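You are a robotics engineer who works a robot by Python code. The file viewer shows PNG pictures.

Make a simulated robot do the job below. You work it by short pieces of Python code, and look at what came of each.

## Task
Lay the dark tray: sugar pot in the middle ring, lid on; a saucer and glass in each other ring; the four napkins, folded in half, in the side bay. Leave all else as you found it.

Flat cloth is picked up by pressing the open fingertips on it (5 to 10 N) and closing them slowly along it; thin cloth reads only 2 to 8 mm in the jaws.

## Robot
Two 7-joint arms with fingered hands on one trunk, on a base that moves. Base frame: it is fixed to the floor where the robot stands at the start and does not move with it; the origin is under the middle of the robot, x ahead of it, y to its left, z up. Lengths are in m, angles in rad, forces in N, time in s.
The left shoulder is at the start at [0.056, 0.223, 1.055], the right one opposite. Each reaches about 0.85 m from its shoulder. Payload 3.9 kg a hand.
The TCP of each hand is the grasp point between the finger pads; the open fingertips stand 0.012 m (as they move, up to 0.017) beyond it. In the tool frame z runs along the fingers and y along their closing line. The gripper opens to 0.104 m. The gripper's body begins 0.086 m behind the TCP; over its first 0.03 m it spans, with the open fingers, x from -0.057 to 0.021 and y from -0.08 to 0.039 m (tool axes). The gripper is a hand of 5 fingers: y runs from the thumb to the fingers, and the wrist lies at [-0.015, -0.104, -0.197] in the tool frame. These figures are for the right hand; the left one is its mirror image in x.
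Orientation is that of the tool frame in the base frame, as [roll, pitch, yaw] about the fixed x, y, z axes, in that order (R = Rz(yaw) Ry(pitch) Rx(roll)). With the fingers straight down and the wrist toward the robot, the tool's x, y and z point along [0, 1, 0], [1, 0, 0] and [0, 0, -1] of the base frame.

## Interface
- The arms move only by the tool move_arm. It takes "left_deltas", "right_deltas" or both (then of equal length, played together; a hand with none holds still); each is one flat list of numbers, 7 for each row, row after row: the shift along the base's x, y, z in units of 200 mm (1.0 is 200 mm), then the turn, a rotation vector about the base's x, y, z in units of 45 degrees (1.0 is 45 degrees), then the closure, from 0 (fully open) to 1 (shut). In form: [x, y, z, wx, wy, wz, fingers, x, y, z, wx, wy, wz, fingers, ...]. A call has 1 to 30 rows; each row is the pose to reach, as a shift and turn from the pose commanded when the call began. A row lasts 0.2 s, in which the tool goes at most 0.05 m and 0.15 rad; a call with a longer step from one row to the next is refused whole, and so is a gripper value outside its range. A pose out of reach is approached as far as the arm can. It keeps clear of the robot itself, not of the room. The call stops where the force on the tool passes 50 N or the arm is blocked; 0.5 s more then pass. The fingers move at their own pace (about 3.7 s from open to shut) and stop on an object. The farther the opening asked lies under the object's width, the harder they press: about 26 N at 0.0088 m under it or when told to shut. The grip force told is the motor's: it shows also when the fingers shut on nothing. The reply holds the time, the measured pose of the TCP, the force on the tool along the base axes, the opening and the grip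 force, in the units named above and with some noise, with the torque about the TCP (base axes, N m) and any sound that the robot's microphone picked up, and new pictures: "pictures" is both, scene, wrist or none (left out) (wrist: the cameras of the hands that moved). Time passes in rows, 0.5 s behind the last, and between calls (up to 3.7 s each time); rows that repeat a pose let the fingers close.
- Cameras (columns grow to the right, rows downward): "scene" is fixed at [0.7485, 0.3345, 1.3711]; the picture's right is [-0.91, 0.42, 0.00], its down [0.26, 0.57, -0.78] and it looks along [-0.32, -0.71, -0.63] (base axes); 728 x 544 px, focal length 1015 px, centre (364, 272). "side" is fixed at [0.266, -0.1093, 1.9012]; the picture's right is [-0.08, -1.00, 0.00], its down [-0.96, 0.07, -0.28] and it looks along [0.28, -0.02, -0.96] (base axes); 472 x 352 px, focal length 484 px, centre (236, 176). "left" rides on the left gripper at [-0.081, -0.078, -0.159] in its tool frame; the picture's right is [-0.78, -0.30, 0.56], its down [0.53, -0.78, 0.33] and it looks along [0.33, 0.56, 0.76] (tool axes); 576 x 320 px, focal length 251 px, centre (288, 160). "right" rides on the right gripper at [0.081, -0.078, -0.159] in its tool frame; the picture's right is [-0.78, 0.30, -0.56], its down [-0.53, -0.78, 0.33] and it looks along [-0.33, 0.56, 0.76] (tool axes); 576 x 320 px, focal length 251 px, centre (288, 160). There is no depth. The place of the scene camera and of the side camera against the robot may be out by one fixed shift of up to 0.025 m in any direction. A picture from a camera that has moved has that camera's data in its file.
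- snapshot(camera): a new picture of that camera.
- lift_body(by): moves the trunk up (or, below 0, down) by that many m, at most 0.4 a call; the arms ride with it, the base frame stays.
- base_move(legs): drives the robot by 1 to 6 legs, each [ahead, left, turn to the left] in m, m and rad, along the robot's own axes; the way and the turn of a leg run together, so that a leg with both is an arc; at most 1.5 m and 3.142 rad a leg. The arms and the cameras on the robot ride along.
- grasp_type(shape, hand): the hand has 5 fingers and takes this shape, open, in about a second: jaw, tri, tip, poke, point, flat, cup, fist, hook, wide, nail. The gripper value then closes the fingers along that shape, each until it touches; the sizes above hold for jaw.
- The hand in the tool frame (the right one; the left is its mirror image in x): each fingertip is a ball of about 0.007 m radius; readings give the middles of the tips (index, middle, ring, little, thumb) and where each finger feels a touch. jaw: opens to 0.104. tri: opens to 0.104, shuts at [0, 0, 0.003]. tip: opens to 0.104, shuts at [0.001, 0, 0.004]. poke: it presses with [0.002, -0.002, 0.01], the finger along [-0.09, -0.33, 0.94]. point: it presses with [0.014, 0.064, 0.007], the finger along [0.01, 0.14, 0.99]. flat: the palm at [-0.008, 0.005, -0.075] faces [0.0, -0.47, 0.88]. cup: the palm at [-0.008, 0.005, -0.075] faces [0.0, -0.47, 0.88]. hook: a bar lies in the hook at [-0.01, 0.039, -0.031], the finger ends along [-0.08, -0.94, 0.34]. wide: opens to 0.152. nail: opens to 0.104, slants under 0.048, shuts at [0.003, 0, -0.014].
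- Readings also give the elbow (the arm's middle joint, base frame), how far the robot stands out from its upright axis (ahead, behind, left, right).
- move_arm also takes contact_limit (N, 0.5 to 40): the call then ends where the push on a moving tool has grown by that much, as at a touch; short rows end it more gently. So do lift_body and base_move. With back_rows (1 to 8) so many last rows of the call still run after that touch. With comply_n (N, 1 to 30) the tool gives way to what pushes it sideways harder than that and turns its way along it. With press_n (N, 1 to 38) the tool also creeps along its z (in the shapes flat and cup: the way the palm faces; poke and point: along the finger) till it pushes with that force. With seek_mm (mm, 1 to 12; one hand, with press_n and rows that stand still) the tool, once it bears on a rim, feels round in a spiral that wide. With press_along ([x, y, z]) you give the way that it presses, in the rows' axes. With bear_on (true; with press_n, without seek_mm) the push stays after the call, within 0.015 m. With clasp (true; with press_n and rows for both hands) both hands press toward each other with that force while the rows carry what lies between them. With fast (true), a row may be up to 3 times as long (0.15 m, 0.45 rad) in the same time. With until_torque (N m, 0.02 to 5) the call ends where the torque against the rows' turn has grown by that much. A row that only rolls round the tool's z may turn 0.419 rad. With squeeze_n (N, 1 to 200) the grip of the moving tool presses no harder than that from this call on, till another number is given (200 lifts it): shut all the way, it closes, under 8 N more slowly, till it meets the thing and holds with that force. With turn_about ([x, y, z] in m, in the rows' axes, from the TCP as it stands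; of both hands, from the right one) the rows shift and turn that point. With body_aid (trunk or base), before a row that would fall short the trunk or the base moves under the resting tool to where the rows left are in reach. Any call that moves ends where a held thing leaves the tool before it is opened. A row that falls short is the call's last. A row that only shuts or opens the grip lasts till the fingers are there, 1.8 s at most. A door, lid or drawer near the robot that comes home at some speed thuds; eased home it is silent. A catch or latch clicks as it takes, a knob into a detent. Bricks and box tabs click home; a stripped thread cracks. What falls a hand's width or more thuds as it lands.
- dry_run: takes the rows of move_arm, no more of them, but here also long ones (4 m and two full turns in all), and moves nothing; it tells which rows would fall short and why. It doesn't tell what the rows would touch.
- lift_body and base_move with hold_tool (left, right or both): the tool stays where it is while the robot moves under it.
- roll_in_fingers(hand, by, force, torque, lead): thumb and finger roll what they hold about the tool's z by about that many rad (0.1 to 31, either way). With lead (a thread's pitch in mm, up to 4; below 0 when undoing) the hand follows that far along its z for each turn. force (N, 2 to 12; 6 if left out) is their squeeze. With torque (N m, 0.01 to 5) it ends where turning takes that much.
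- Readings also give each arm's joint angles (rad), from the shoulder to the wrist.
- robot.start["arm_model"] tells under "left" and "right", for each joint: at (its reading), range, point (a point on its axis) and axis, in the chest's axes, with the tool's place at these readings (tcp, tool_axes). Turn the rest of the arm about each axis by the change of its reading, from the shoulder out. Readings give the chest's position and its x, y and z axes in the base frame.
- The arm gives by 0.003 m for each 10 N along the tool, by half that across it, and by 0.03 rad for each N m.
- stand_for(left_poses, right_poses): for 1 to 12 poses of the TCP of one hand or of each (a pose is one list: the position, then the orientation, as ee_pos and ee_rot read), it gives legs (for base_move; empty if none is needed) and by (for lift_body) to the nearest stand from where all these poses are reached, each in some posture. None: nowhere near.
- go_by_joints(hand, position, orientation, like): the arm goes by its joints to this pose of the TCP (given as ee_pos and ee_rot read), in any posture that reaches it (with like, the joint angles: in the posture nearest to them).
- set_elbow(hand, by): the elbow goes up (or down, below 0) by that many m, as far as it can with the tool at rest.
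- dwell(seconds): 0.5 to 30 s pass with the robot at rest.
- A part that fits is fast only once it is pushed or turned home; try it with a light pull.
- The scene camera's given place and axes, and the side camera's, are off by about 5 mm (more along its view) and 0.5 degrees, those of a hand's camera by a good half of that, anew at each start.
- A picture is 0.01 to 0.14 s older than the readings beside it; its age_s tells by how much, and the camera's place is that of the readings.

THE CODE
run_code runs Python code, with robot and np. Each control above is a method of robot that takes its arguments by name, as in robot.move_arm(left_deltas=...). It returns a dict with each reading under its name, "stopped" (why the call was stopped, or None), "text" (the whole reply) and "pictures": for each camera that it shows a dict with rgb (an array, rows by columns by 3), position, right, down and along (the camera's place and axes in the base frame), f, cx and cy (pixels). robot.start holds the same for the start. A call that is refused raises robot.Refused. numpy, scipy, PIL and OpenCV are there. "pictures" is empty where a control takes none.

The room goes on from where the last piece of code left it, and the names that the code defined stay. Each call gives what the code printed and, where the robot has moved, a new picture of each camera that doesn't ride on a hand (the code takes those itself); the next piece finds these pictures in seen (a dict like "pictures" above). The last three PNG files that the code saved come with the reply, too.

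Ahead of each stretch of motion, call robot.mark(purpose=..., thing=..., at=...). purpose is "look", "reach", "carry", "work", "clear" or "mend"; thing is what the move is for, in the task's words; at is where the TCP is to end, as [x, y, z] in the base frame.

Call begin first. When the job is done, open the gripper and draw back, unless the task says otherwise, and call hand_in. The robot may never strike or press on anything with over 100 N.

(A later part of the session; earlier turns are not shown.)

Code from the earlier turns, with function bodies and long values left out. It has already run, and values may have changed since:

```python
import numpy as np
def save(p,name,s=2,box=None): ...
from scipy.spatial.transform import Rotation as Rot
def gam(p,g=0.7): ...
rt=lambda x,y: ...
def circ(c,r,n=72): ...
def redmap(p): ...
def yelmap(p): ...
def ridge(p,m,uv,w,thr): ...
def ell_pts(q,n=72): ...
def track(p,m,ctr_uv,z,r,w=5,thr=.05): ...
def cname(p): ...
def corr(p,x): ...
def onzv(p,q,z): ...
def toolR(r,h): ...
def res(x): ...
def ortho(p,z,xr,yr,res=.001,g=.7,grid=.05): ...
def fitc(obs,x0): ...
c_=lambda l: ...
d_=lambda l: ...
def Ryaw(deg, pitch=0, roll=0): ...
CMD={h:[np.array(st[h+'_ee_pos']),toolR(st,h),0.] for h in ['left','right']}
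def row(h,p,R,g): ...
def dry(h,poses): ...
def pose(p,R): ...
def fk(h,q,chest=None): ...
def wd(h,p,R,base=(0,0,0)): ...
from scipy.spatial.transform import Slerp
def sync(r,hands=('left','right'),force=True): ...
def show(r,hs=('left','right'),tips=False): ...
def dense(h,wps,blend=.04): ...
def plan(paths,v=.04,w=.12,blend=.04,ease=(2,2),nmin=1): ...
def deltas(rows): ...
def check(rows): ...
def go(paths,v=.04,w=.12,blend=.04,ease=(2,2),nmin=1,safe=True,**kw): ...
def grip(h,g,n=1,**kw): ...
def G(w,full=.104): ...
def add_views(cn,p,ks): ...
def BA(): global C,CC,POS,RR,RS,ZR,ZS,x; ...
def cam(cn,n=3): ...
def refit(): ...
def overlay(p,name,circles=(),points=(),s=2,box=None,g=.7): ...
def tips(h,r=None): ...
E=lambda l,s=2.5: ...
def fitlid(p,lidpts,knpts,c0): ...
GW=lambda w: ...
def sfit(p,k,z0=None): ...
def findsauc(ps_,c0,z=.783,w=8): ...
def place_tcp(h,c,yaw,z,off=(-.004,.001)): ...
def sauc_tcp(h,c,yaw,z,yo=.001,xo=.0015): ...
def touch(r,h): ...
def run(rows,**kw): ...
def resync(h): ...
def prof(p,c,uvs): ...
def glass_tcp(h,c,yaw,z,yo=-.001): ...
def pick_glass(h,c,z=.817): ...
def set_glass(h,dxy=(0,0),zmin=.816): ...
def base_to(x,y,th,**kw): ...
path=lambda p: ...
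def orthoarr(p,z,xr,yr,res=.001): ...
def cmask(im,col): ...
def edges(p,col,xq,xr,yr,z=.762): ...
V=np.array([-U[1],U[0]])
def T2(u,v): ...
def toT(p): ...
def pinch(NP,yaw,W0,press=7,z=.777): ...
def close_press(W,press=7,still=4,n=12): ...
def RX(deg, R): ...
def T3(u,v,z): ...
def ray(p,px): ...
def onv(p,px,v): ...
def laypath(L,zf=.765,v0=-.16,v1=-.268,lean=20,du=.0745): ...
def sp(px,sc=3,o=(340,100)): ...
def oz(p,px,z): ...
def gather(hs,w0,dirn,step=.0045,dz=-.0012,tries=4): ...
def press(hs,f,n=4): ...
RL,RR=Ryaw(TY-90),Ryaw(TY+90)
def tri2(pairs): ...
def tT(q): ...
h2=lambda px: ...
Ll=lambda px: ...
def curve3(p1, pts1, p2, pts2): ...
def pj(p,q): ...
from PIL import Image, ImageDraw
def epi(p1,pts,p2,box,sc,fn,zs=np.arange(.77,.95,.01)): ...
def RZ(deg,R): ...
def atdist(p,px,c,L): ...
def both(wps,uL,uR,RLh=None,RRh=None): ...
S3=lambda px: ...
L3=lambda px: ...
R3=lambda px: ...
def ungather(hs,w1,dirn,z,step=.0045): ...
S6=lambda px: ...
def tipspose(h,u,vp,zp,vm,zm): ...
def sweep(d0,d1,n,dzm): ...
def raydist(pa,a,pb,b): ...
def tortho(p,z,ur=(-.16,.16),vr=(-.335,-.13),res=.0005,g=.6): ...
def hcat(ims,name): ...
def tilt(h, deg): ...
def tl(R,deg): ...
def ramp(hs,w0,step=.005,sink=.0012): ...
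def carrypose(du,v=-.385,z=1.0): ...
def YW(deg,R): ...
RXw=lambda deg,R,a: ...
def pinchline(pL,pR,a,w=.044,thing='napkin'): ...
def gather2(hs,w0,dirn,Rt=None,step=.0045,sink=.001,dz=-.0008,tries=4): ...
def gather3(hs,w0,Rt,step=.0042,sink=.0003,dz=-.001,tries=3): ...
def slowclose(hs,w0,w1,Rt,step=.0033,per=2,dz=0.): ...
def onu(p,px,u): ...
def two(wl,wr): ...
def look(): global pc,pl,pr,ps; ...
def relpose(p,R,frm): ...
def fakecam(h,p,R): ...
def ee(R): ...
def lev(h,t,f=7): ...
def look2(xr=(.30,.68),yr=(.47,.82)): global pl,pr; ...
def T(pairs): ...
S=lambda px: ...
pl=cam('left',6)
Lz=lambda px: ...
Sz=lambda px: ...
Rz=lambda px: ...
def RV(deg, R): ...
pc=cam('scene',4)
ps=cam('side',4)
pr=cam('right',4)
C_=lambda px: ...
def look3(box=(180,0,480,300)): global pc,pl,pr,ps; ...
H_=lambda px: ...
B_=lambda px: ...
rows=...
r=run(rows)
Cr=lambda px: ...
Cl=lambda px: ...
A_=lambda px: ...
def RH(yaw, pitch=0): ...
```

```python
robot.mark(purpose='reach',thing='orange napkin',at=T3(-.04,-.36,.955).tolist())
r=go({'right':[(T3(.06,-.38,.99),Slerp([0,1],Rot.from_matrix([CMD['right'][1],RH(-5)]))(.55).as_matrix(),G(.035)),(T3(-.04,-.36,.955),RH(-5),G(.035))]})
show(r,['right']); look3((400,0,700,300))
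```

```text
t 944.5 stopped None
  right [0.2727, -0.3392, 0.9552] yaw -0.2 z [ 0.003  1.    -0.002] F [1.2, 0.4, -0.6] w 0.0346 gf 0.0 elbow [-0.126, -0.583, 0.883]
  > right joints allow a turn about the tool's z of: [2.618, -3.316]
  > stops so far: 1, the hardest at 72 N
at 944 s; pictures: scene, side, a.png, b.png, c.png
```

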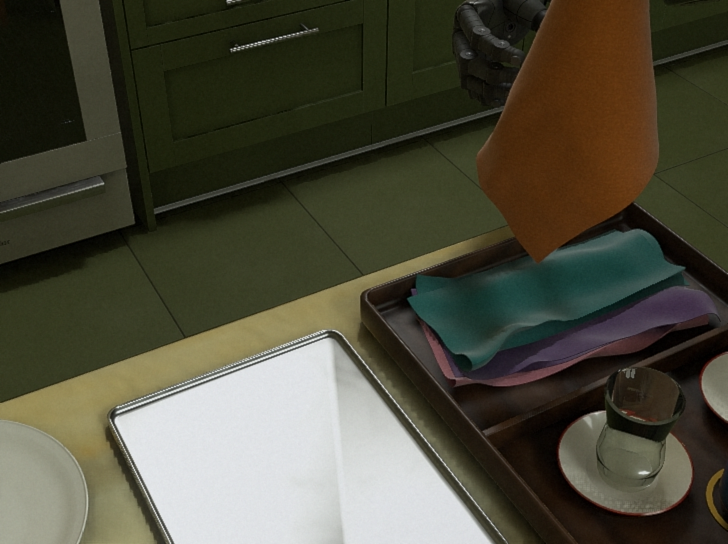

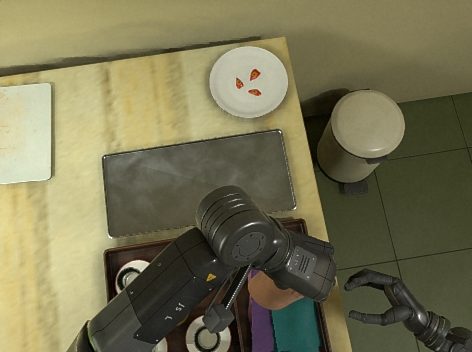

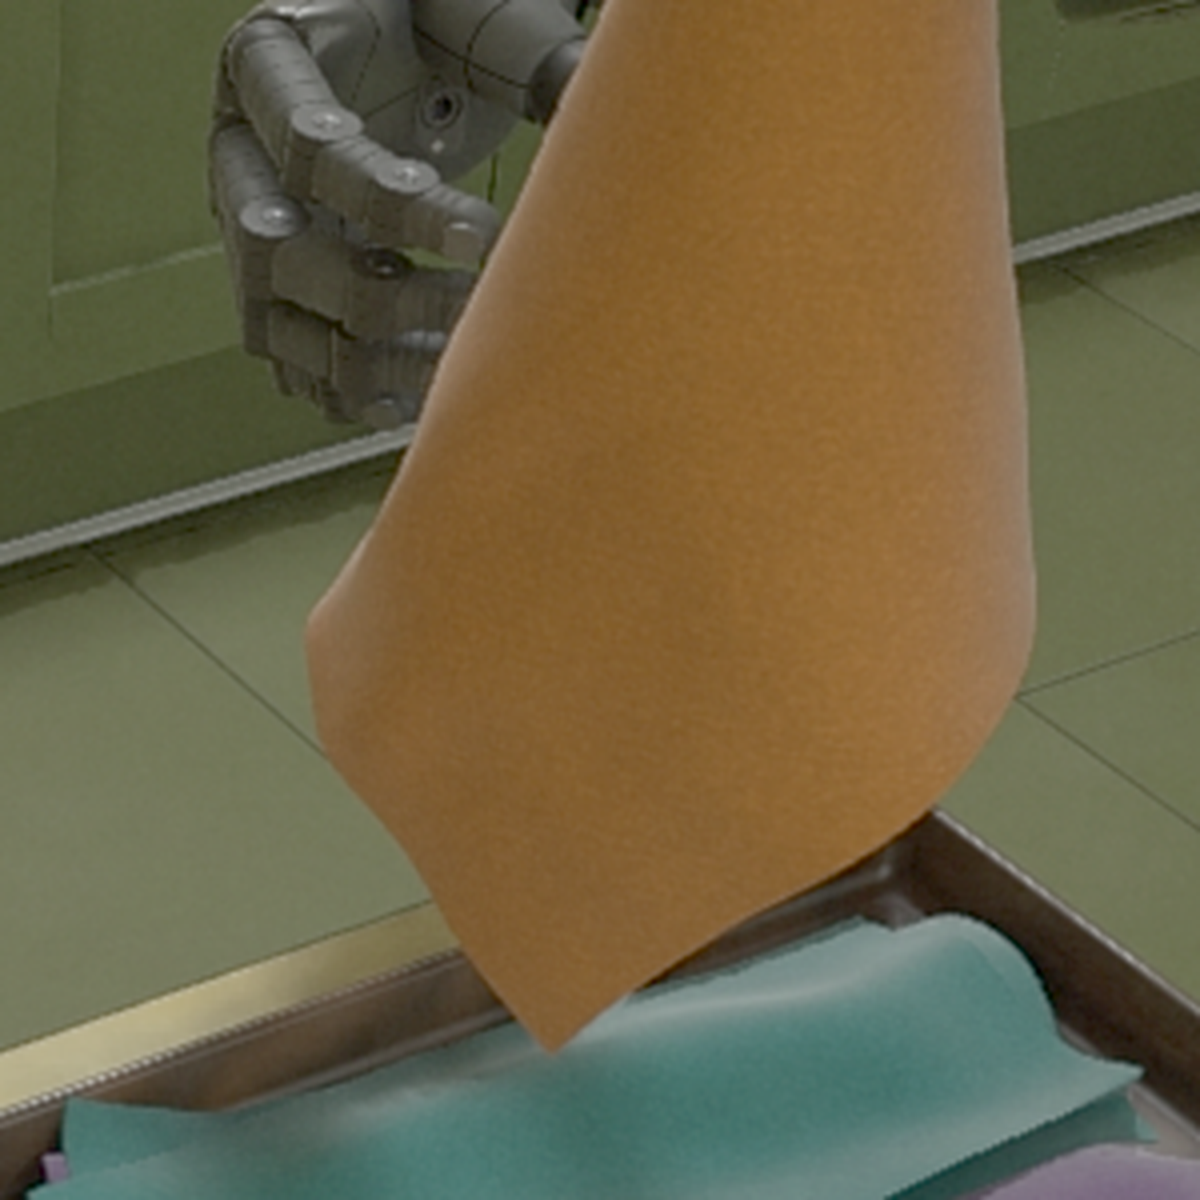

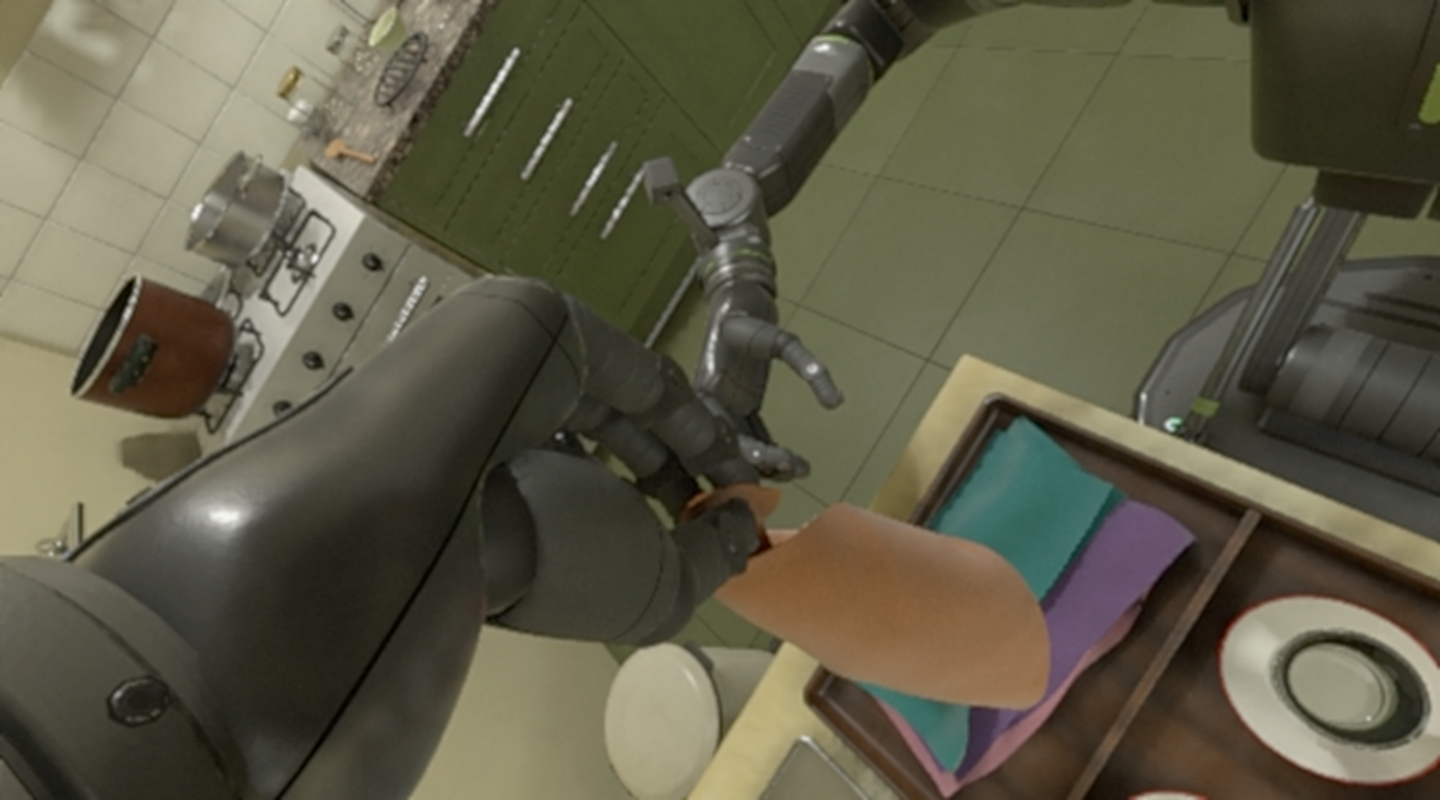

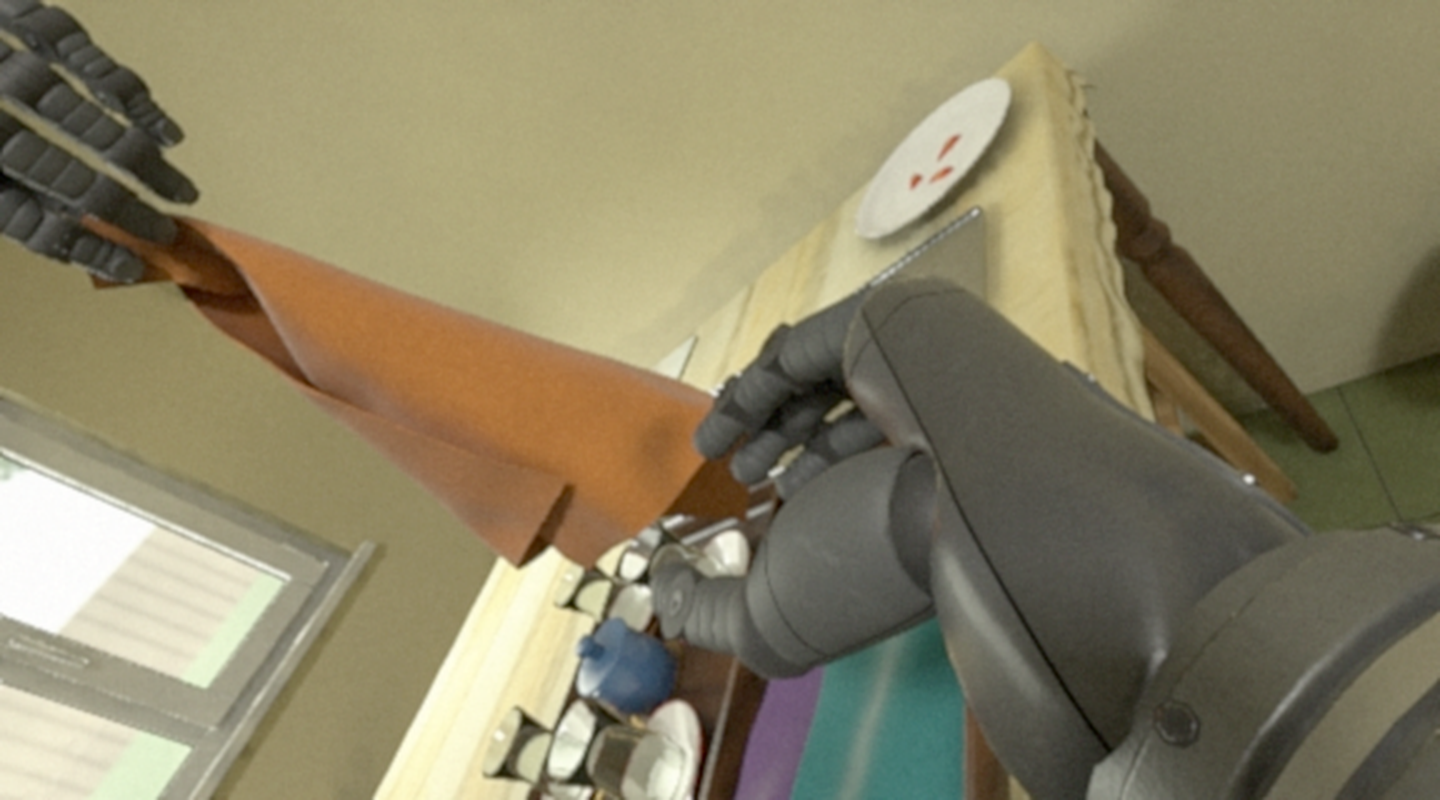

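```python
pr0=pr
look3((400,0,700,300))
save(gam(pr,.7),'c.png',8,(130,130,310,250)); save(gam(pl,.6),'b.png',6,(250,170,450,310)); save(gam(ps,.7),'a.png',10,(230,250,340,340))
```

```text
at 944 s; pictures: c.png, b.png, a.png
```

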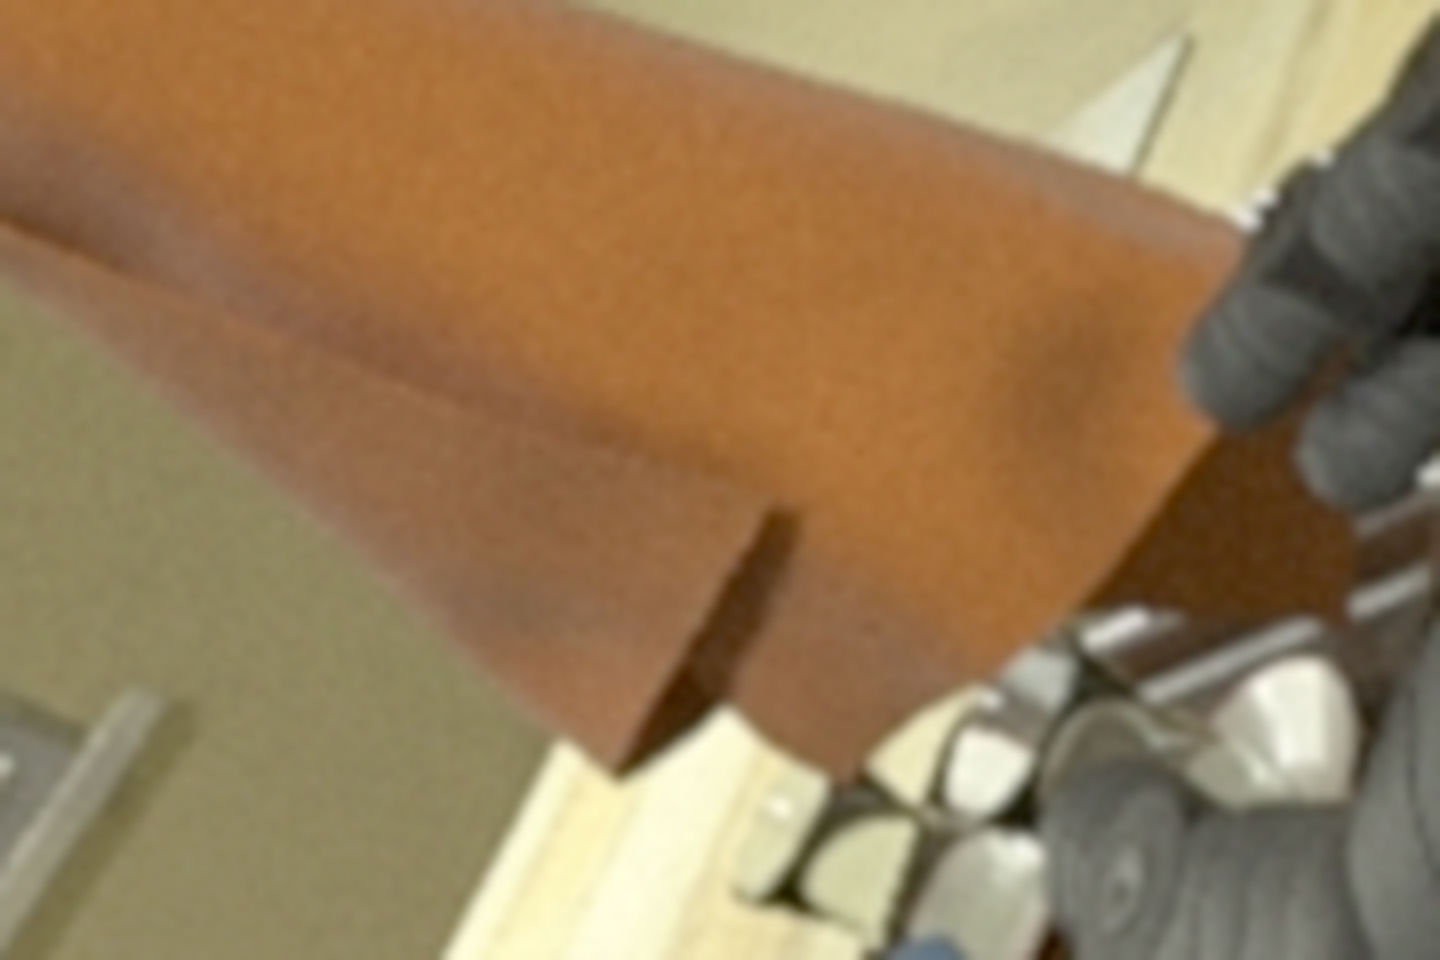

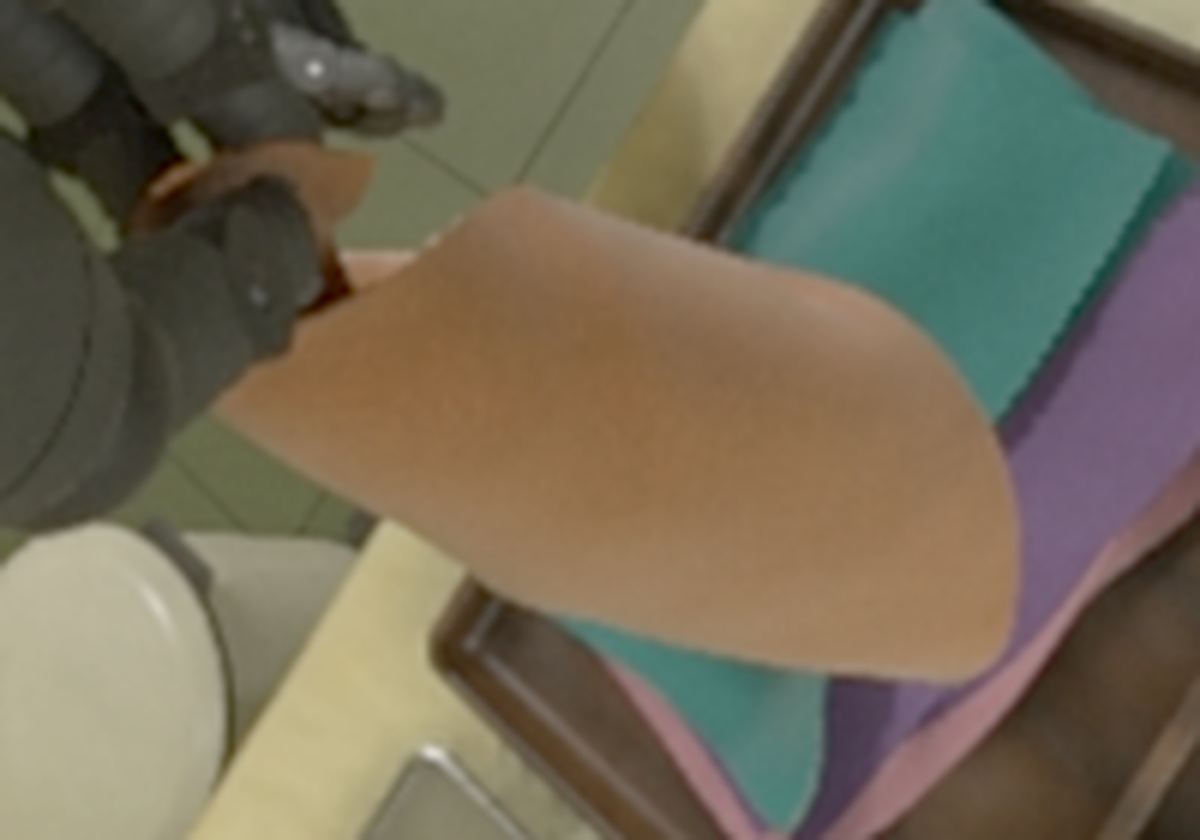

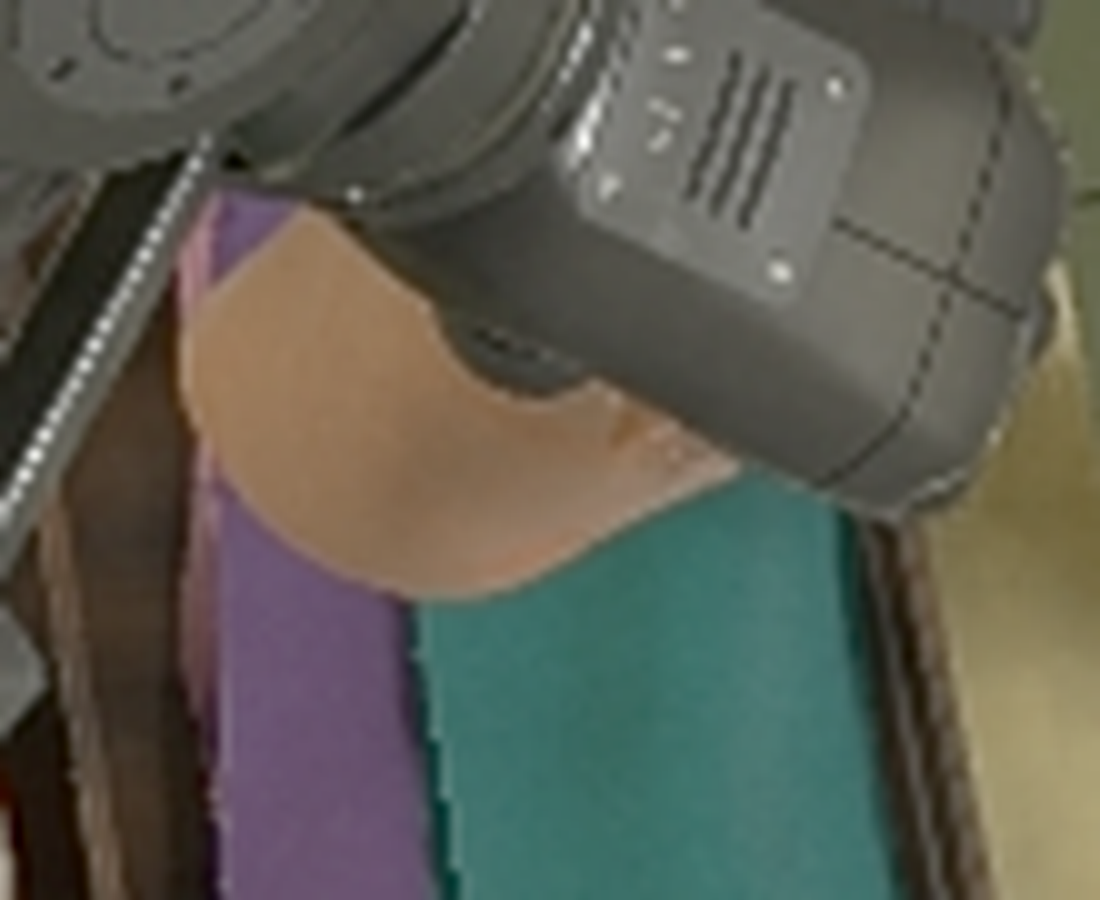

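```python
Cr2=lambda px: sp(px,8,(130,130)); S_=lambda px: sp(px,10,(230,250))
print('A',T([(pr,Cr2((775,508))),(pl,Cl((520,186)))]),T([(pr,Cr2((775,508))),(pr0,Cr((213,553)))]) if False else '')
print('hemA',T([(pr,Cr2((620,778))),(pl,Cl((800,275)))]),T([(pr,Cr2((620,778))),(ps,S_((470,598)))]))
for v in (-.29,-.27,-.25,-.23): print('D',onv(pr,Cr2((845,785)),v),'wall',onv(pr,Cr2((1090,600)),v),onv(pr,Cr2((1215,440)),v),'scene',onv(pc,A_((308,630)),v))
```

```text
A (array([-0.019, -0.291,  0.984]), array([0.0039, 0.0039])) 
hemA (array([-0.036, -0.231,  0.972]), array([0.004, 0.004])) (array([-0.035, -0.213,  0.968]), array([0.0004, 0.0004]))
D [-0.0484 -0.29    0.9612] wall [-0.011  -0.29    0.9397] [ 0.0214 -0.29    0.9298] scene [ 0.0669 -0.29    0.9253]
D [-0.0409 -0.27    0.9545] wall [-1.000e-04 -2.700e-01  9.311e-01] [ 0.0353 -0.27    0.9203] scene [ 0.0817 -0.27    0.941 ]
D [-0.0333 -0.25    0.9478] wall [ 0.0108 -0.25    0.9225] [ 0.0491 -0.25    0.9108] scene [ 0.0965 -0.25    0.9566]
D [-0.0258 -0.23    0.9411] wall [ 0.0217 -0.23    0.9138] [ 0.0629 -0.23    0.9013] scene [ 0.1112 -0.23    0.9722]
at 944 s; pictures: none, as the robot has not moved
```

```python
R2=RH(12); P2=T3(-.024,-.276,.996)-R2[:,2]*.003
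print(check(plan({'right':[(P2-R2[:,2]*.04,R2,G(.028)),(P2,R2,G(.028))]})))
robot.mark(purpose='reach',thing='orange napkin',at=P2.tolist())
r=go({'right':[(P2-R2[:,2]*.04,R2,G(.028))]},v=.03)
show(r,['right'],tips=True); look3((400,0,700,300))
def mk(p,pts,name,s,box,g=.7):
    from PIL import ImageDraw
    im=Image.fromarray(gam(p,g)['rgb'].astype('uint8')).crop(box); im=im.resize((im.width*s,im.height*s),Image.LANCZOS); d=ImageDraw.Draw(im)
    for q in pts:
        w=np.array(q)-p['position']; zz=w@p['along']; x=p['cx']+p['f']*(w@p['right'])/zz; y=p['cy']+p['f']*(w@p['down'])/zz
        x=(x-box[0]+.5)*s; y=(y-box[1]+.5)*s; d.ellipse((x-5,y-5,x+5,y+5),outline='cyan',width=2)
    im.save(name)
pts=[T3(-.019,-.291,.984),P2+R2[:,2]*.003]
mk(pr,pts,'c.png',6,(130,110,350,290)); mk(pl,pts,'b.png',6,(250,140,450,310)); save(gam(ps,.7),'a.png',8,(230,240,380,350))
```

```text
(6, ['every row is in reach'])
t 945.7 stopped None
  right [0.2948, -0.295, 0.9958] yaw 17.1 z [-0.294  0.956  0.005] F [0.9, 0.2, -0.5] w 0.0293 gf 0.0 elbow [-0.025, -0.61, 0.907]
   tips [[0.0054, 0.0204, 0.0034], [-0.0115, 0.0217, 0.0034], [-0.0284, 0.0222, -0.0002], [-0.0416, 0.0239, -0.012], [0.0008, -0.0223, 0.0033]]
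  > right joints allow a turn about the tool's z of: [2.443, -2.443]
  > stops so far: 1, the hardest at 72 N
at 946 s; pictures: scene, side, c.png, b.png, a.png
```

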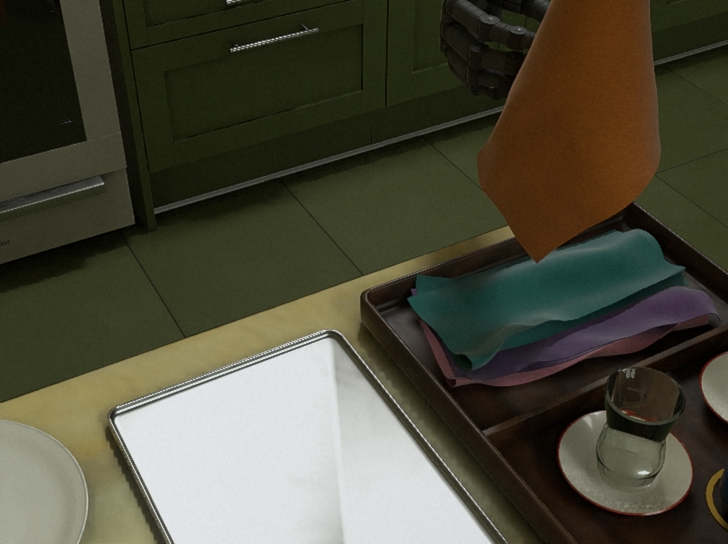

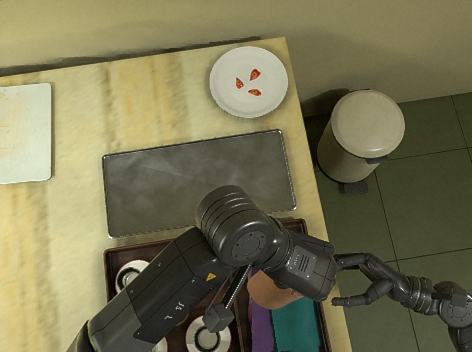

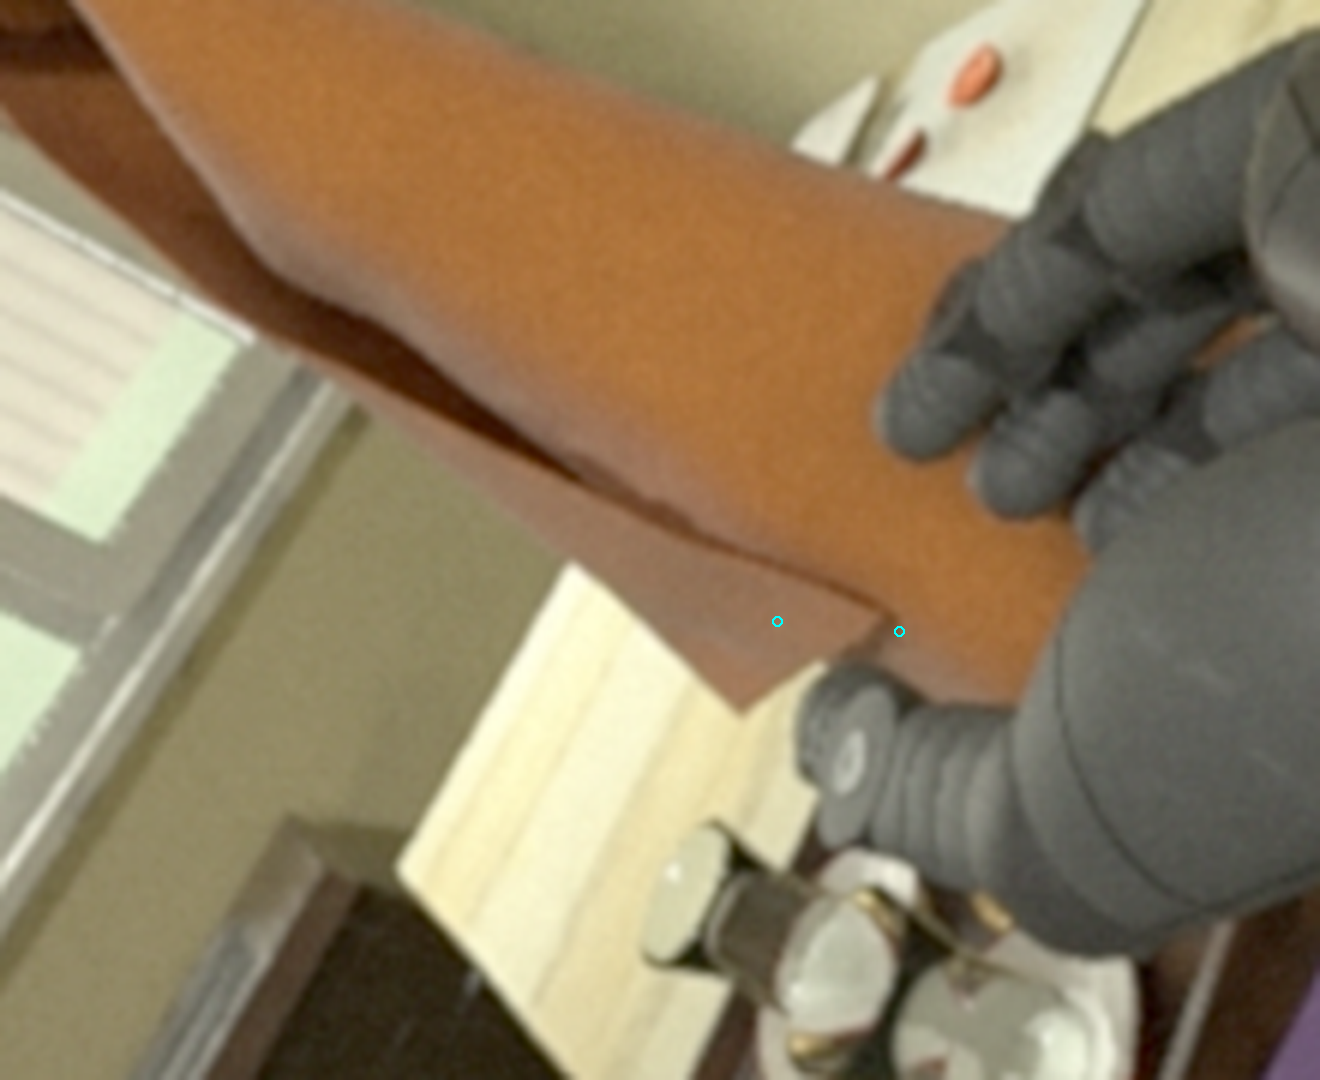

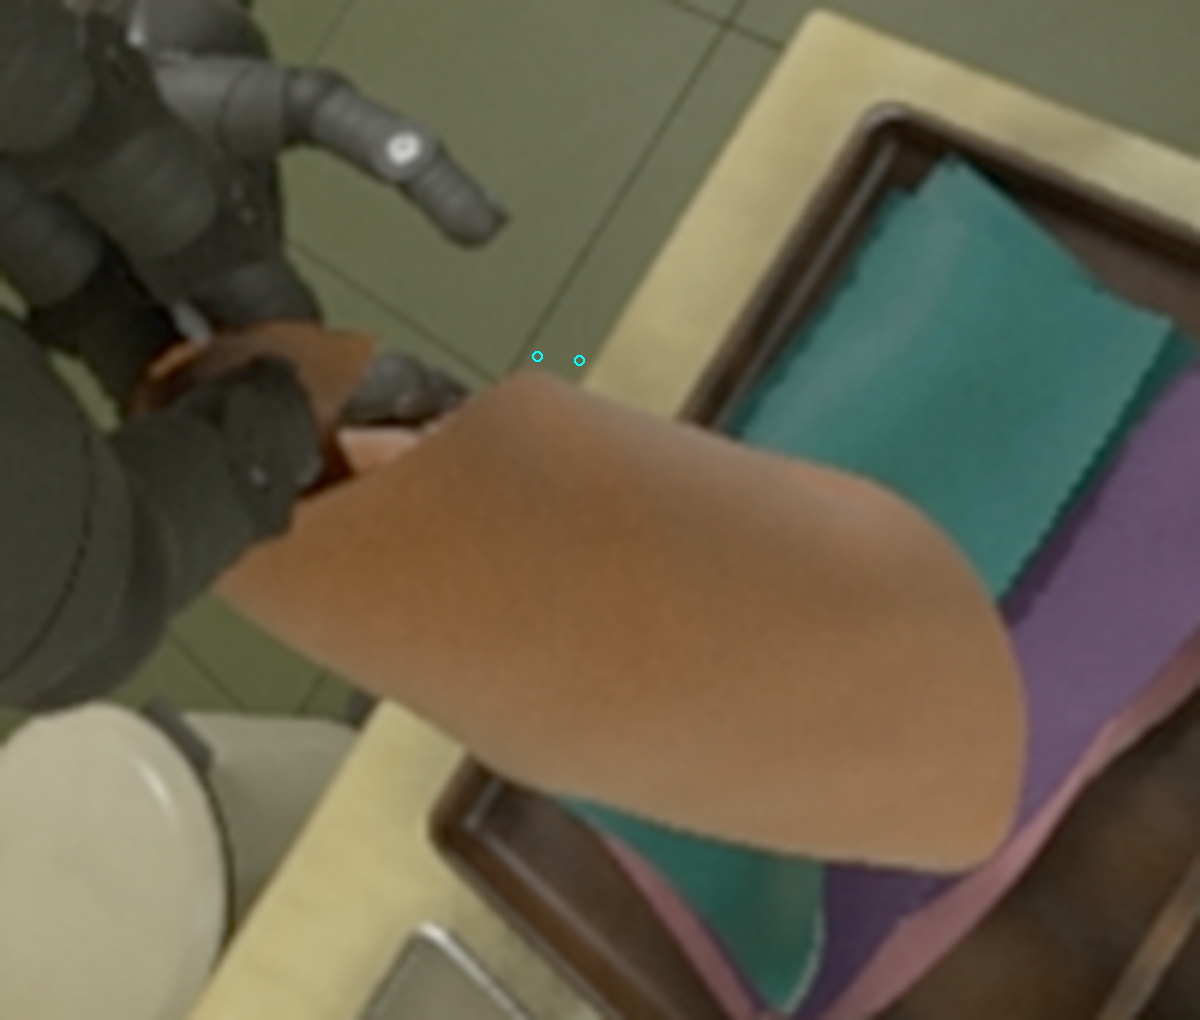

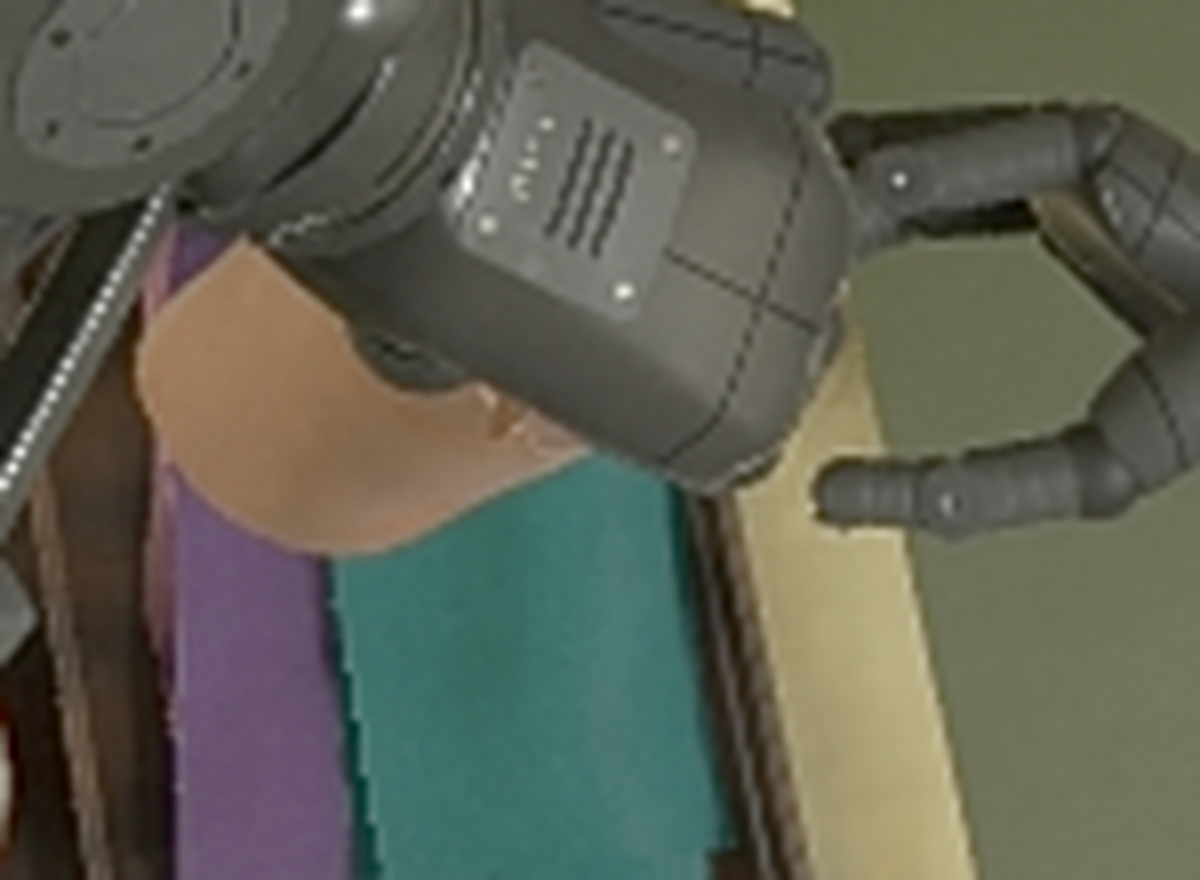

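```python
print(T([(pr,sp((888,610),6,(130,110))),(pl,sp((528,372),6,(250,140)))]))
P2=T3(-.022,-.272,.997)-R2[:,2]*.003
r=go({'right':[(P2,R2,G(.026))]},v=.012)
show(r,['right'],tips=True); look3((400,0,700,300))
pts=[P2+R2[:,2]*.003]
mk(pr,pts,'c.png',6,(130,110,350,290)); mk(pl,pts,'b.png',6,(250,140,450,310)); save(gam(ps,.7),'a.png',8,(230,240,380,350))
```

```text
(array([-0.016, -0.289,  0.986]), array([0.0011, 0.0011]))
t 948.0 stopped None
  right [0.2851, -0.2524, 0.9963] yaw 16.9 z [-0.292  0.957  0.005] F [0.9, 0.6, -0.6] w 0.0266 gf 0.1 elbow [-0.017, -0.61, 0.909]
   tips [[0.0063, 0.02, 0.0041], [-0.0111, 0.0198, 0.0041], [-0.0279, 0.02, -0.0002], [-0.0424, 0.0224, -0.0122], [0.0004, -0.0204, 0.0033]]
  > right joints allow a turn about the tool's z of: [2.443, -3.316]
  > stops so far: 1, the hardest at 72 N
at 949 s; pictures: scene, side, c.png, b.png, a.png
```

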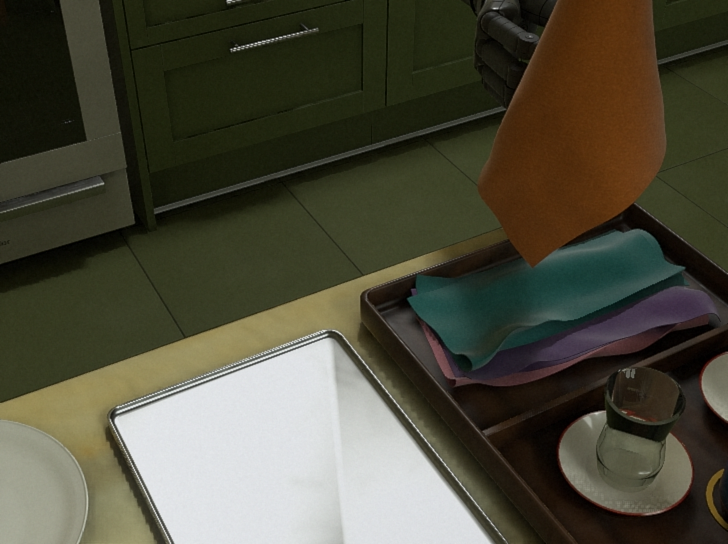

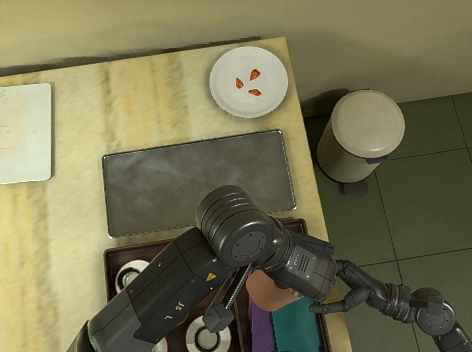

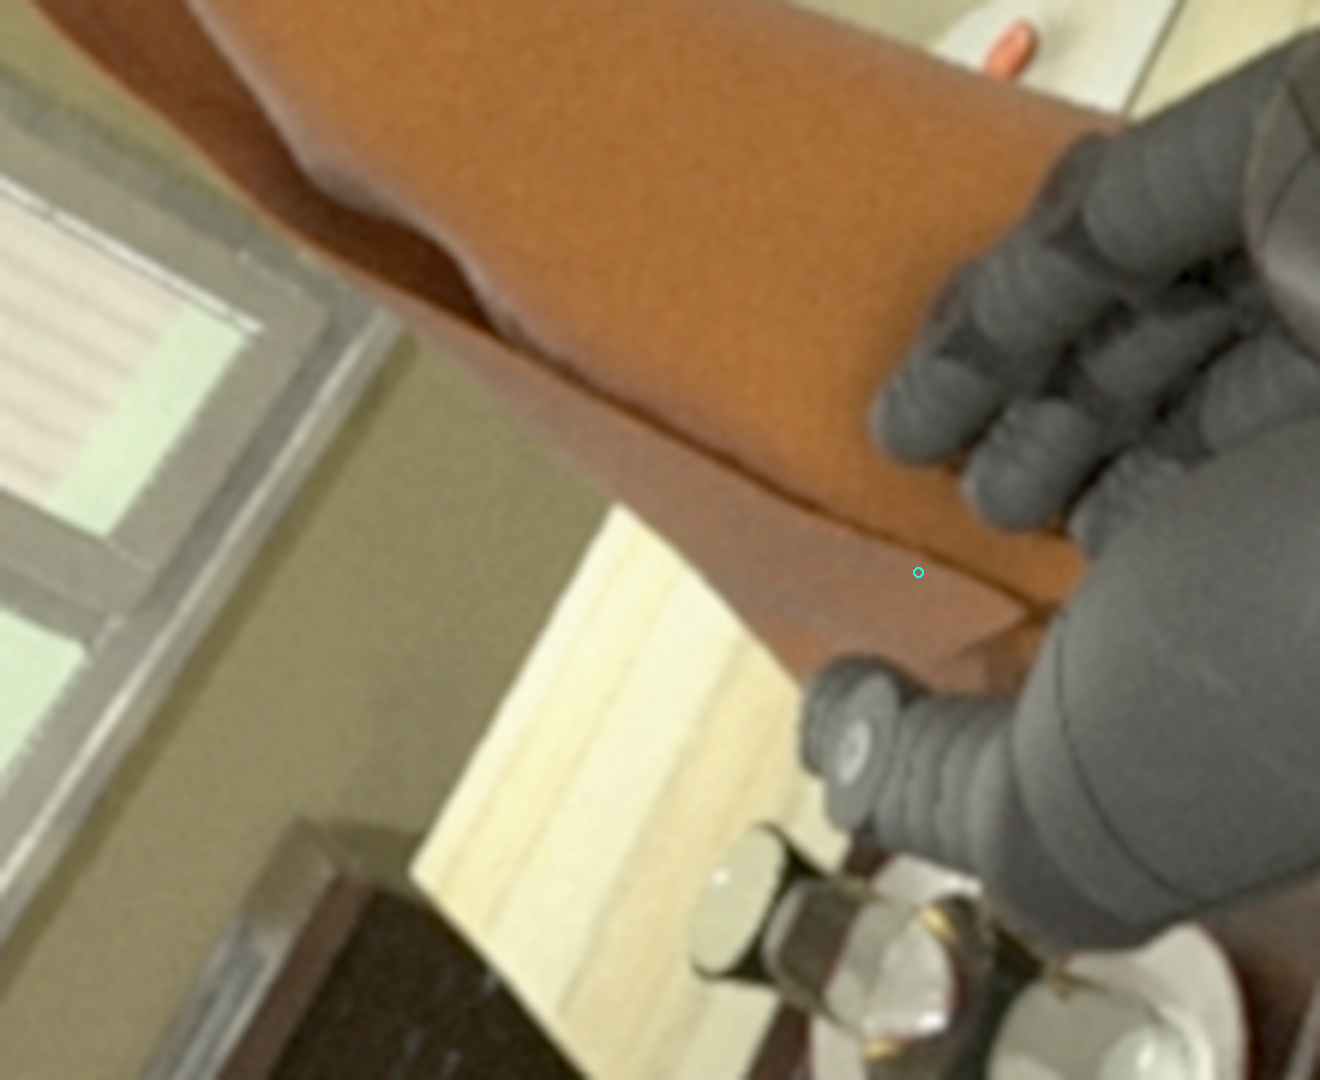

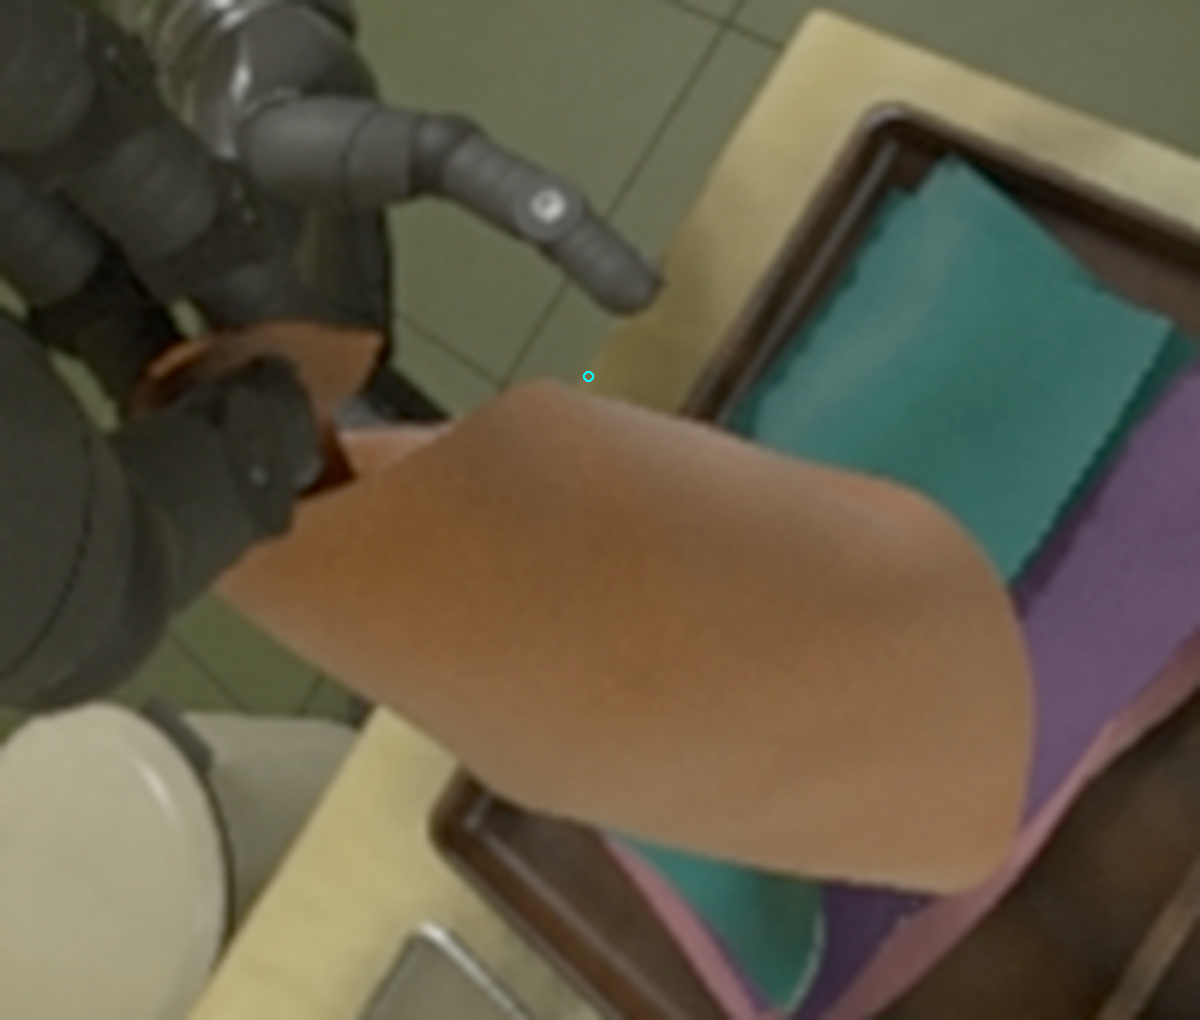

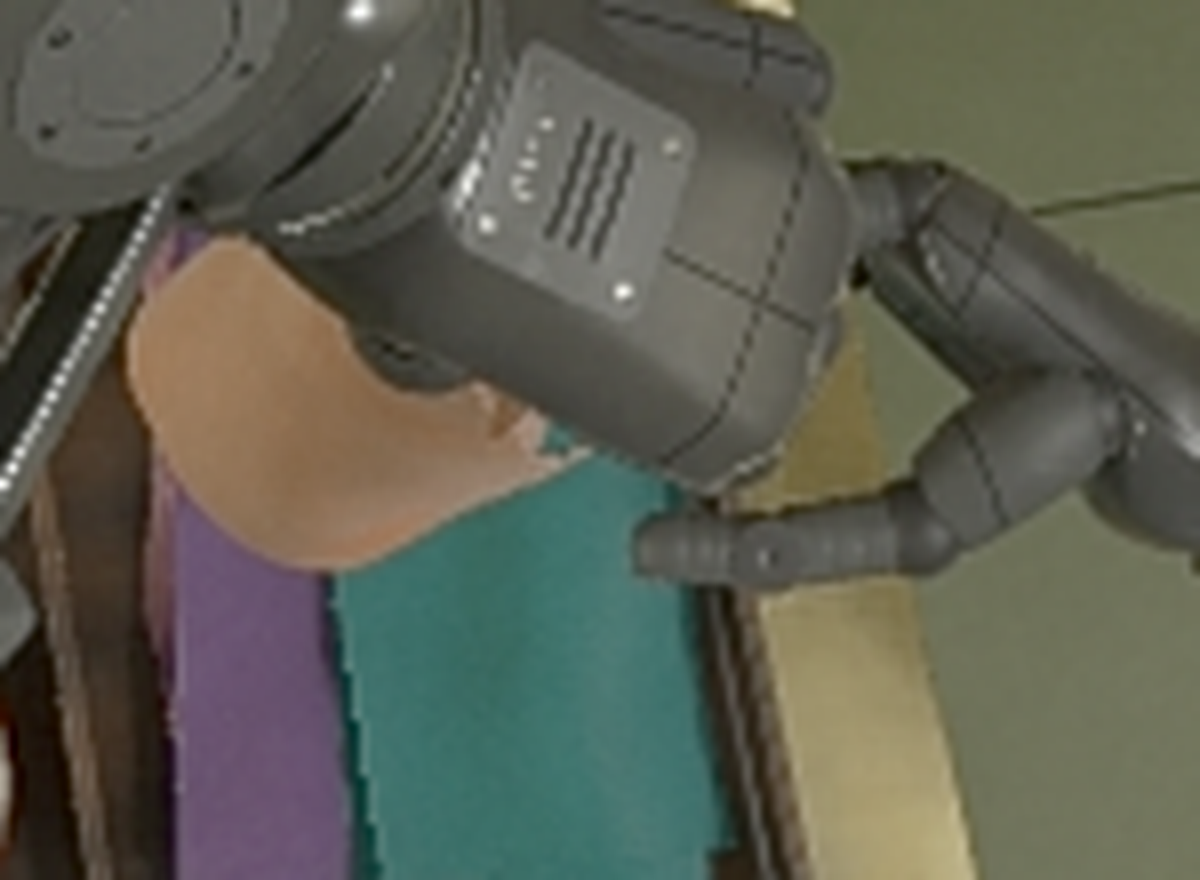

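```python
P3=P2+R2[:,2]*.005+[0,0,.002]
robot.mark(purpose='work',thing='orange napkin',at=P3.tolist())
rows={'right':[(P2+(P3-P2)*min(1,(i+1)/3),R2,G(w)) for i,w in enumerate([.022,.017,.012,.006,0,0,0,0])]}
r=run(rows,squeeze_n=10)
show(r,tips=True); look3((400,0,700,300))
mk(pr,[],'c.png',6,(130,110,350,290)); mk(pl,[],'b.png',6,(250,140,450,310)); save(gam(ps,.7),'a.png',8,(230,240,380,350))
```

```text
t 951.6 stopped None
  left [0.3038, -0.2114, 1.1601] yaw -115.6 z [ 0.004  0.004 -1.   ] F [0.2, -0.7, -0.5] w 0.0065 gf 9.9 elbow [0.173, 0.095, 1.259]
   tips [[-0.0059, 0.0107, 0.003], [0.011, 0.0079, 0.0021], [0.028, 0.0057, 0.0002], [0.0428, 0.0082, -0.0128], [0.0002, -0.0013, 0.0002]]
  right [0.2835, -0.2483, 0.9987] yaw 16.9 z [-0.291  0.957  0.005] F [0.9, 0.6, -0.9] w 0.0 gf 9.3 elbow [-0.016, -0.611, 0.911]
   tips [[0.0061, 0.001, 0.0041], [-0.0121, 0.001, 0.0044], [-0.0277, -0.0001, 0.001], [-0.0428, 0.0024, -0.0129], [-0.0024, -0.0054, 0.0042]]
  > left_mean force: [0.19, -0.78, -0.49]
  > right_mean force: [0.85, 0.57, -0.87]
  > right joints allow a turn about the tool's z of: [2.443, -3.316]
  > stops so far: 1, the hardest at 72 N
at 952 s; pictures: scene, side, c.png, b.png, a.png
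```

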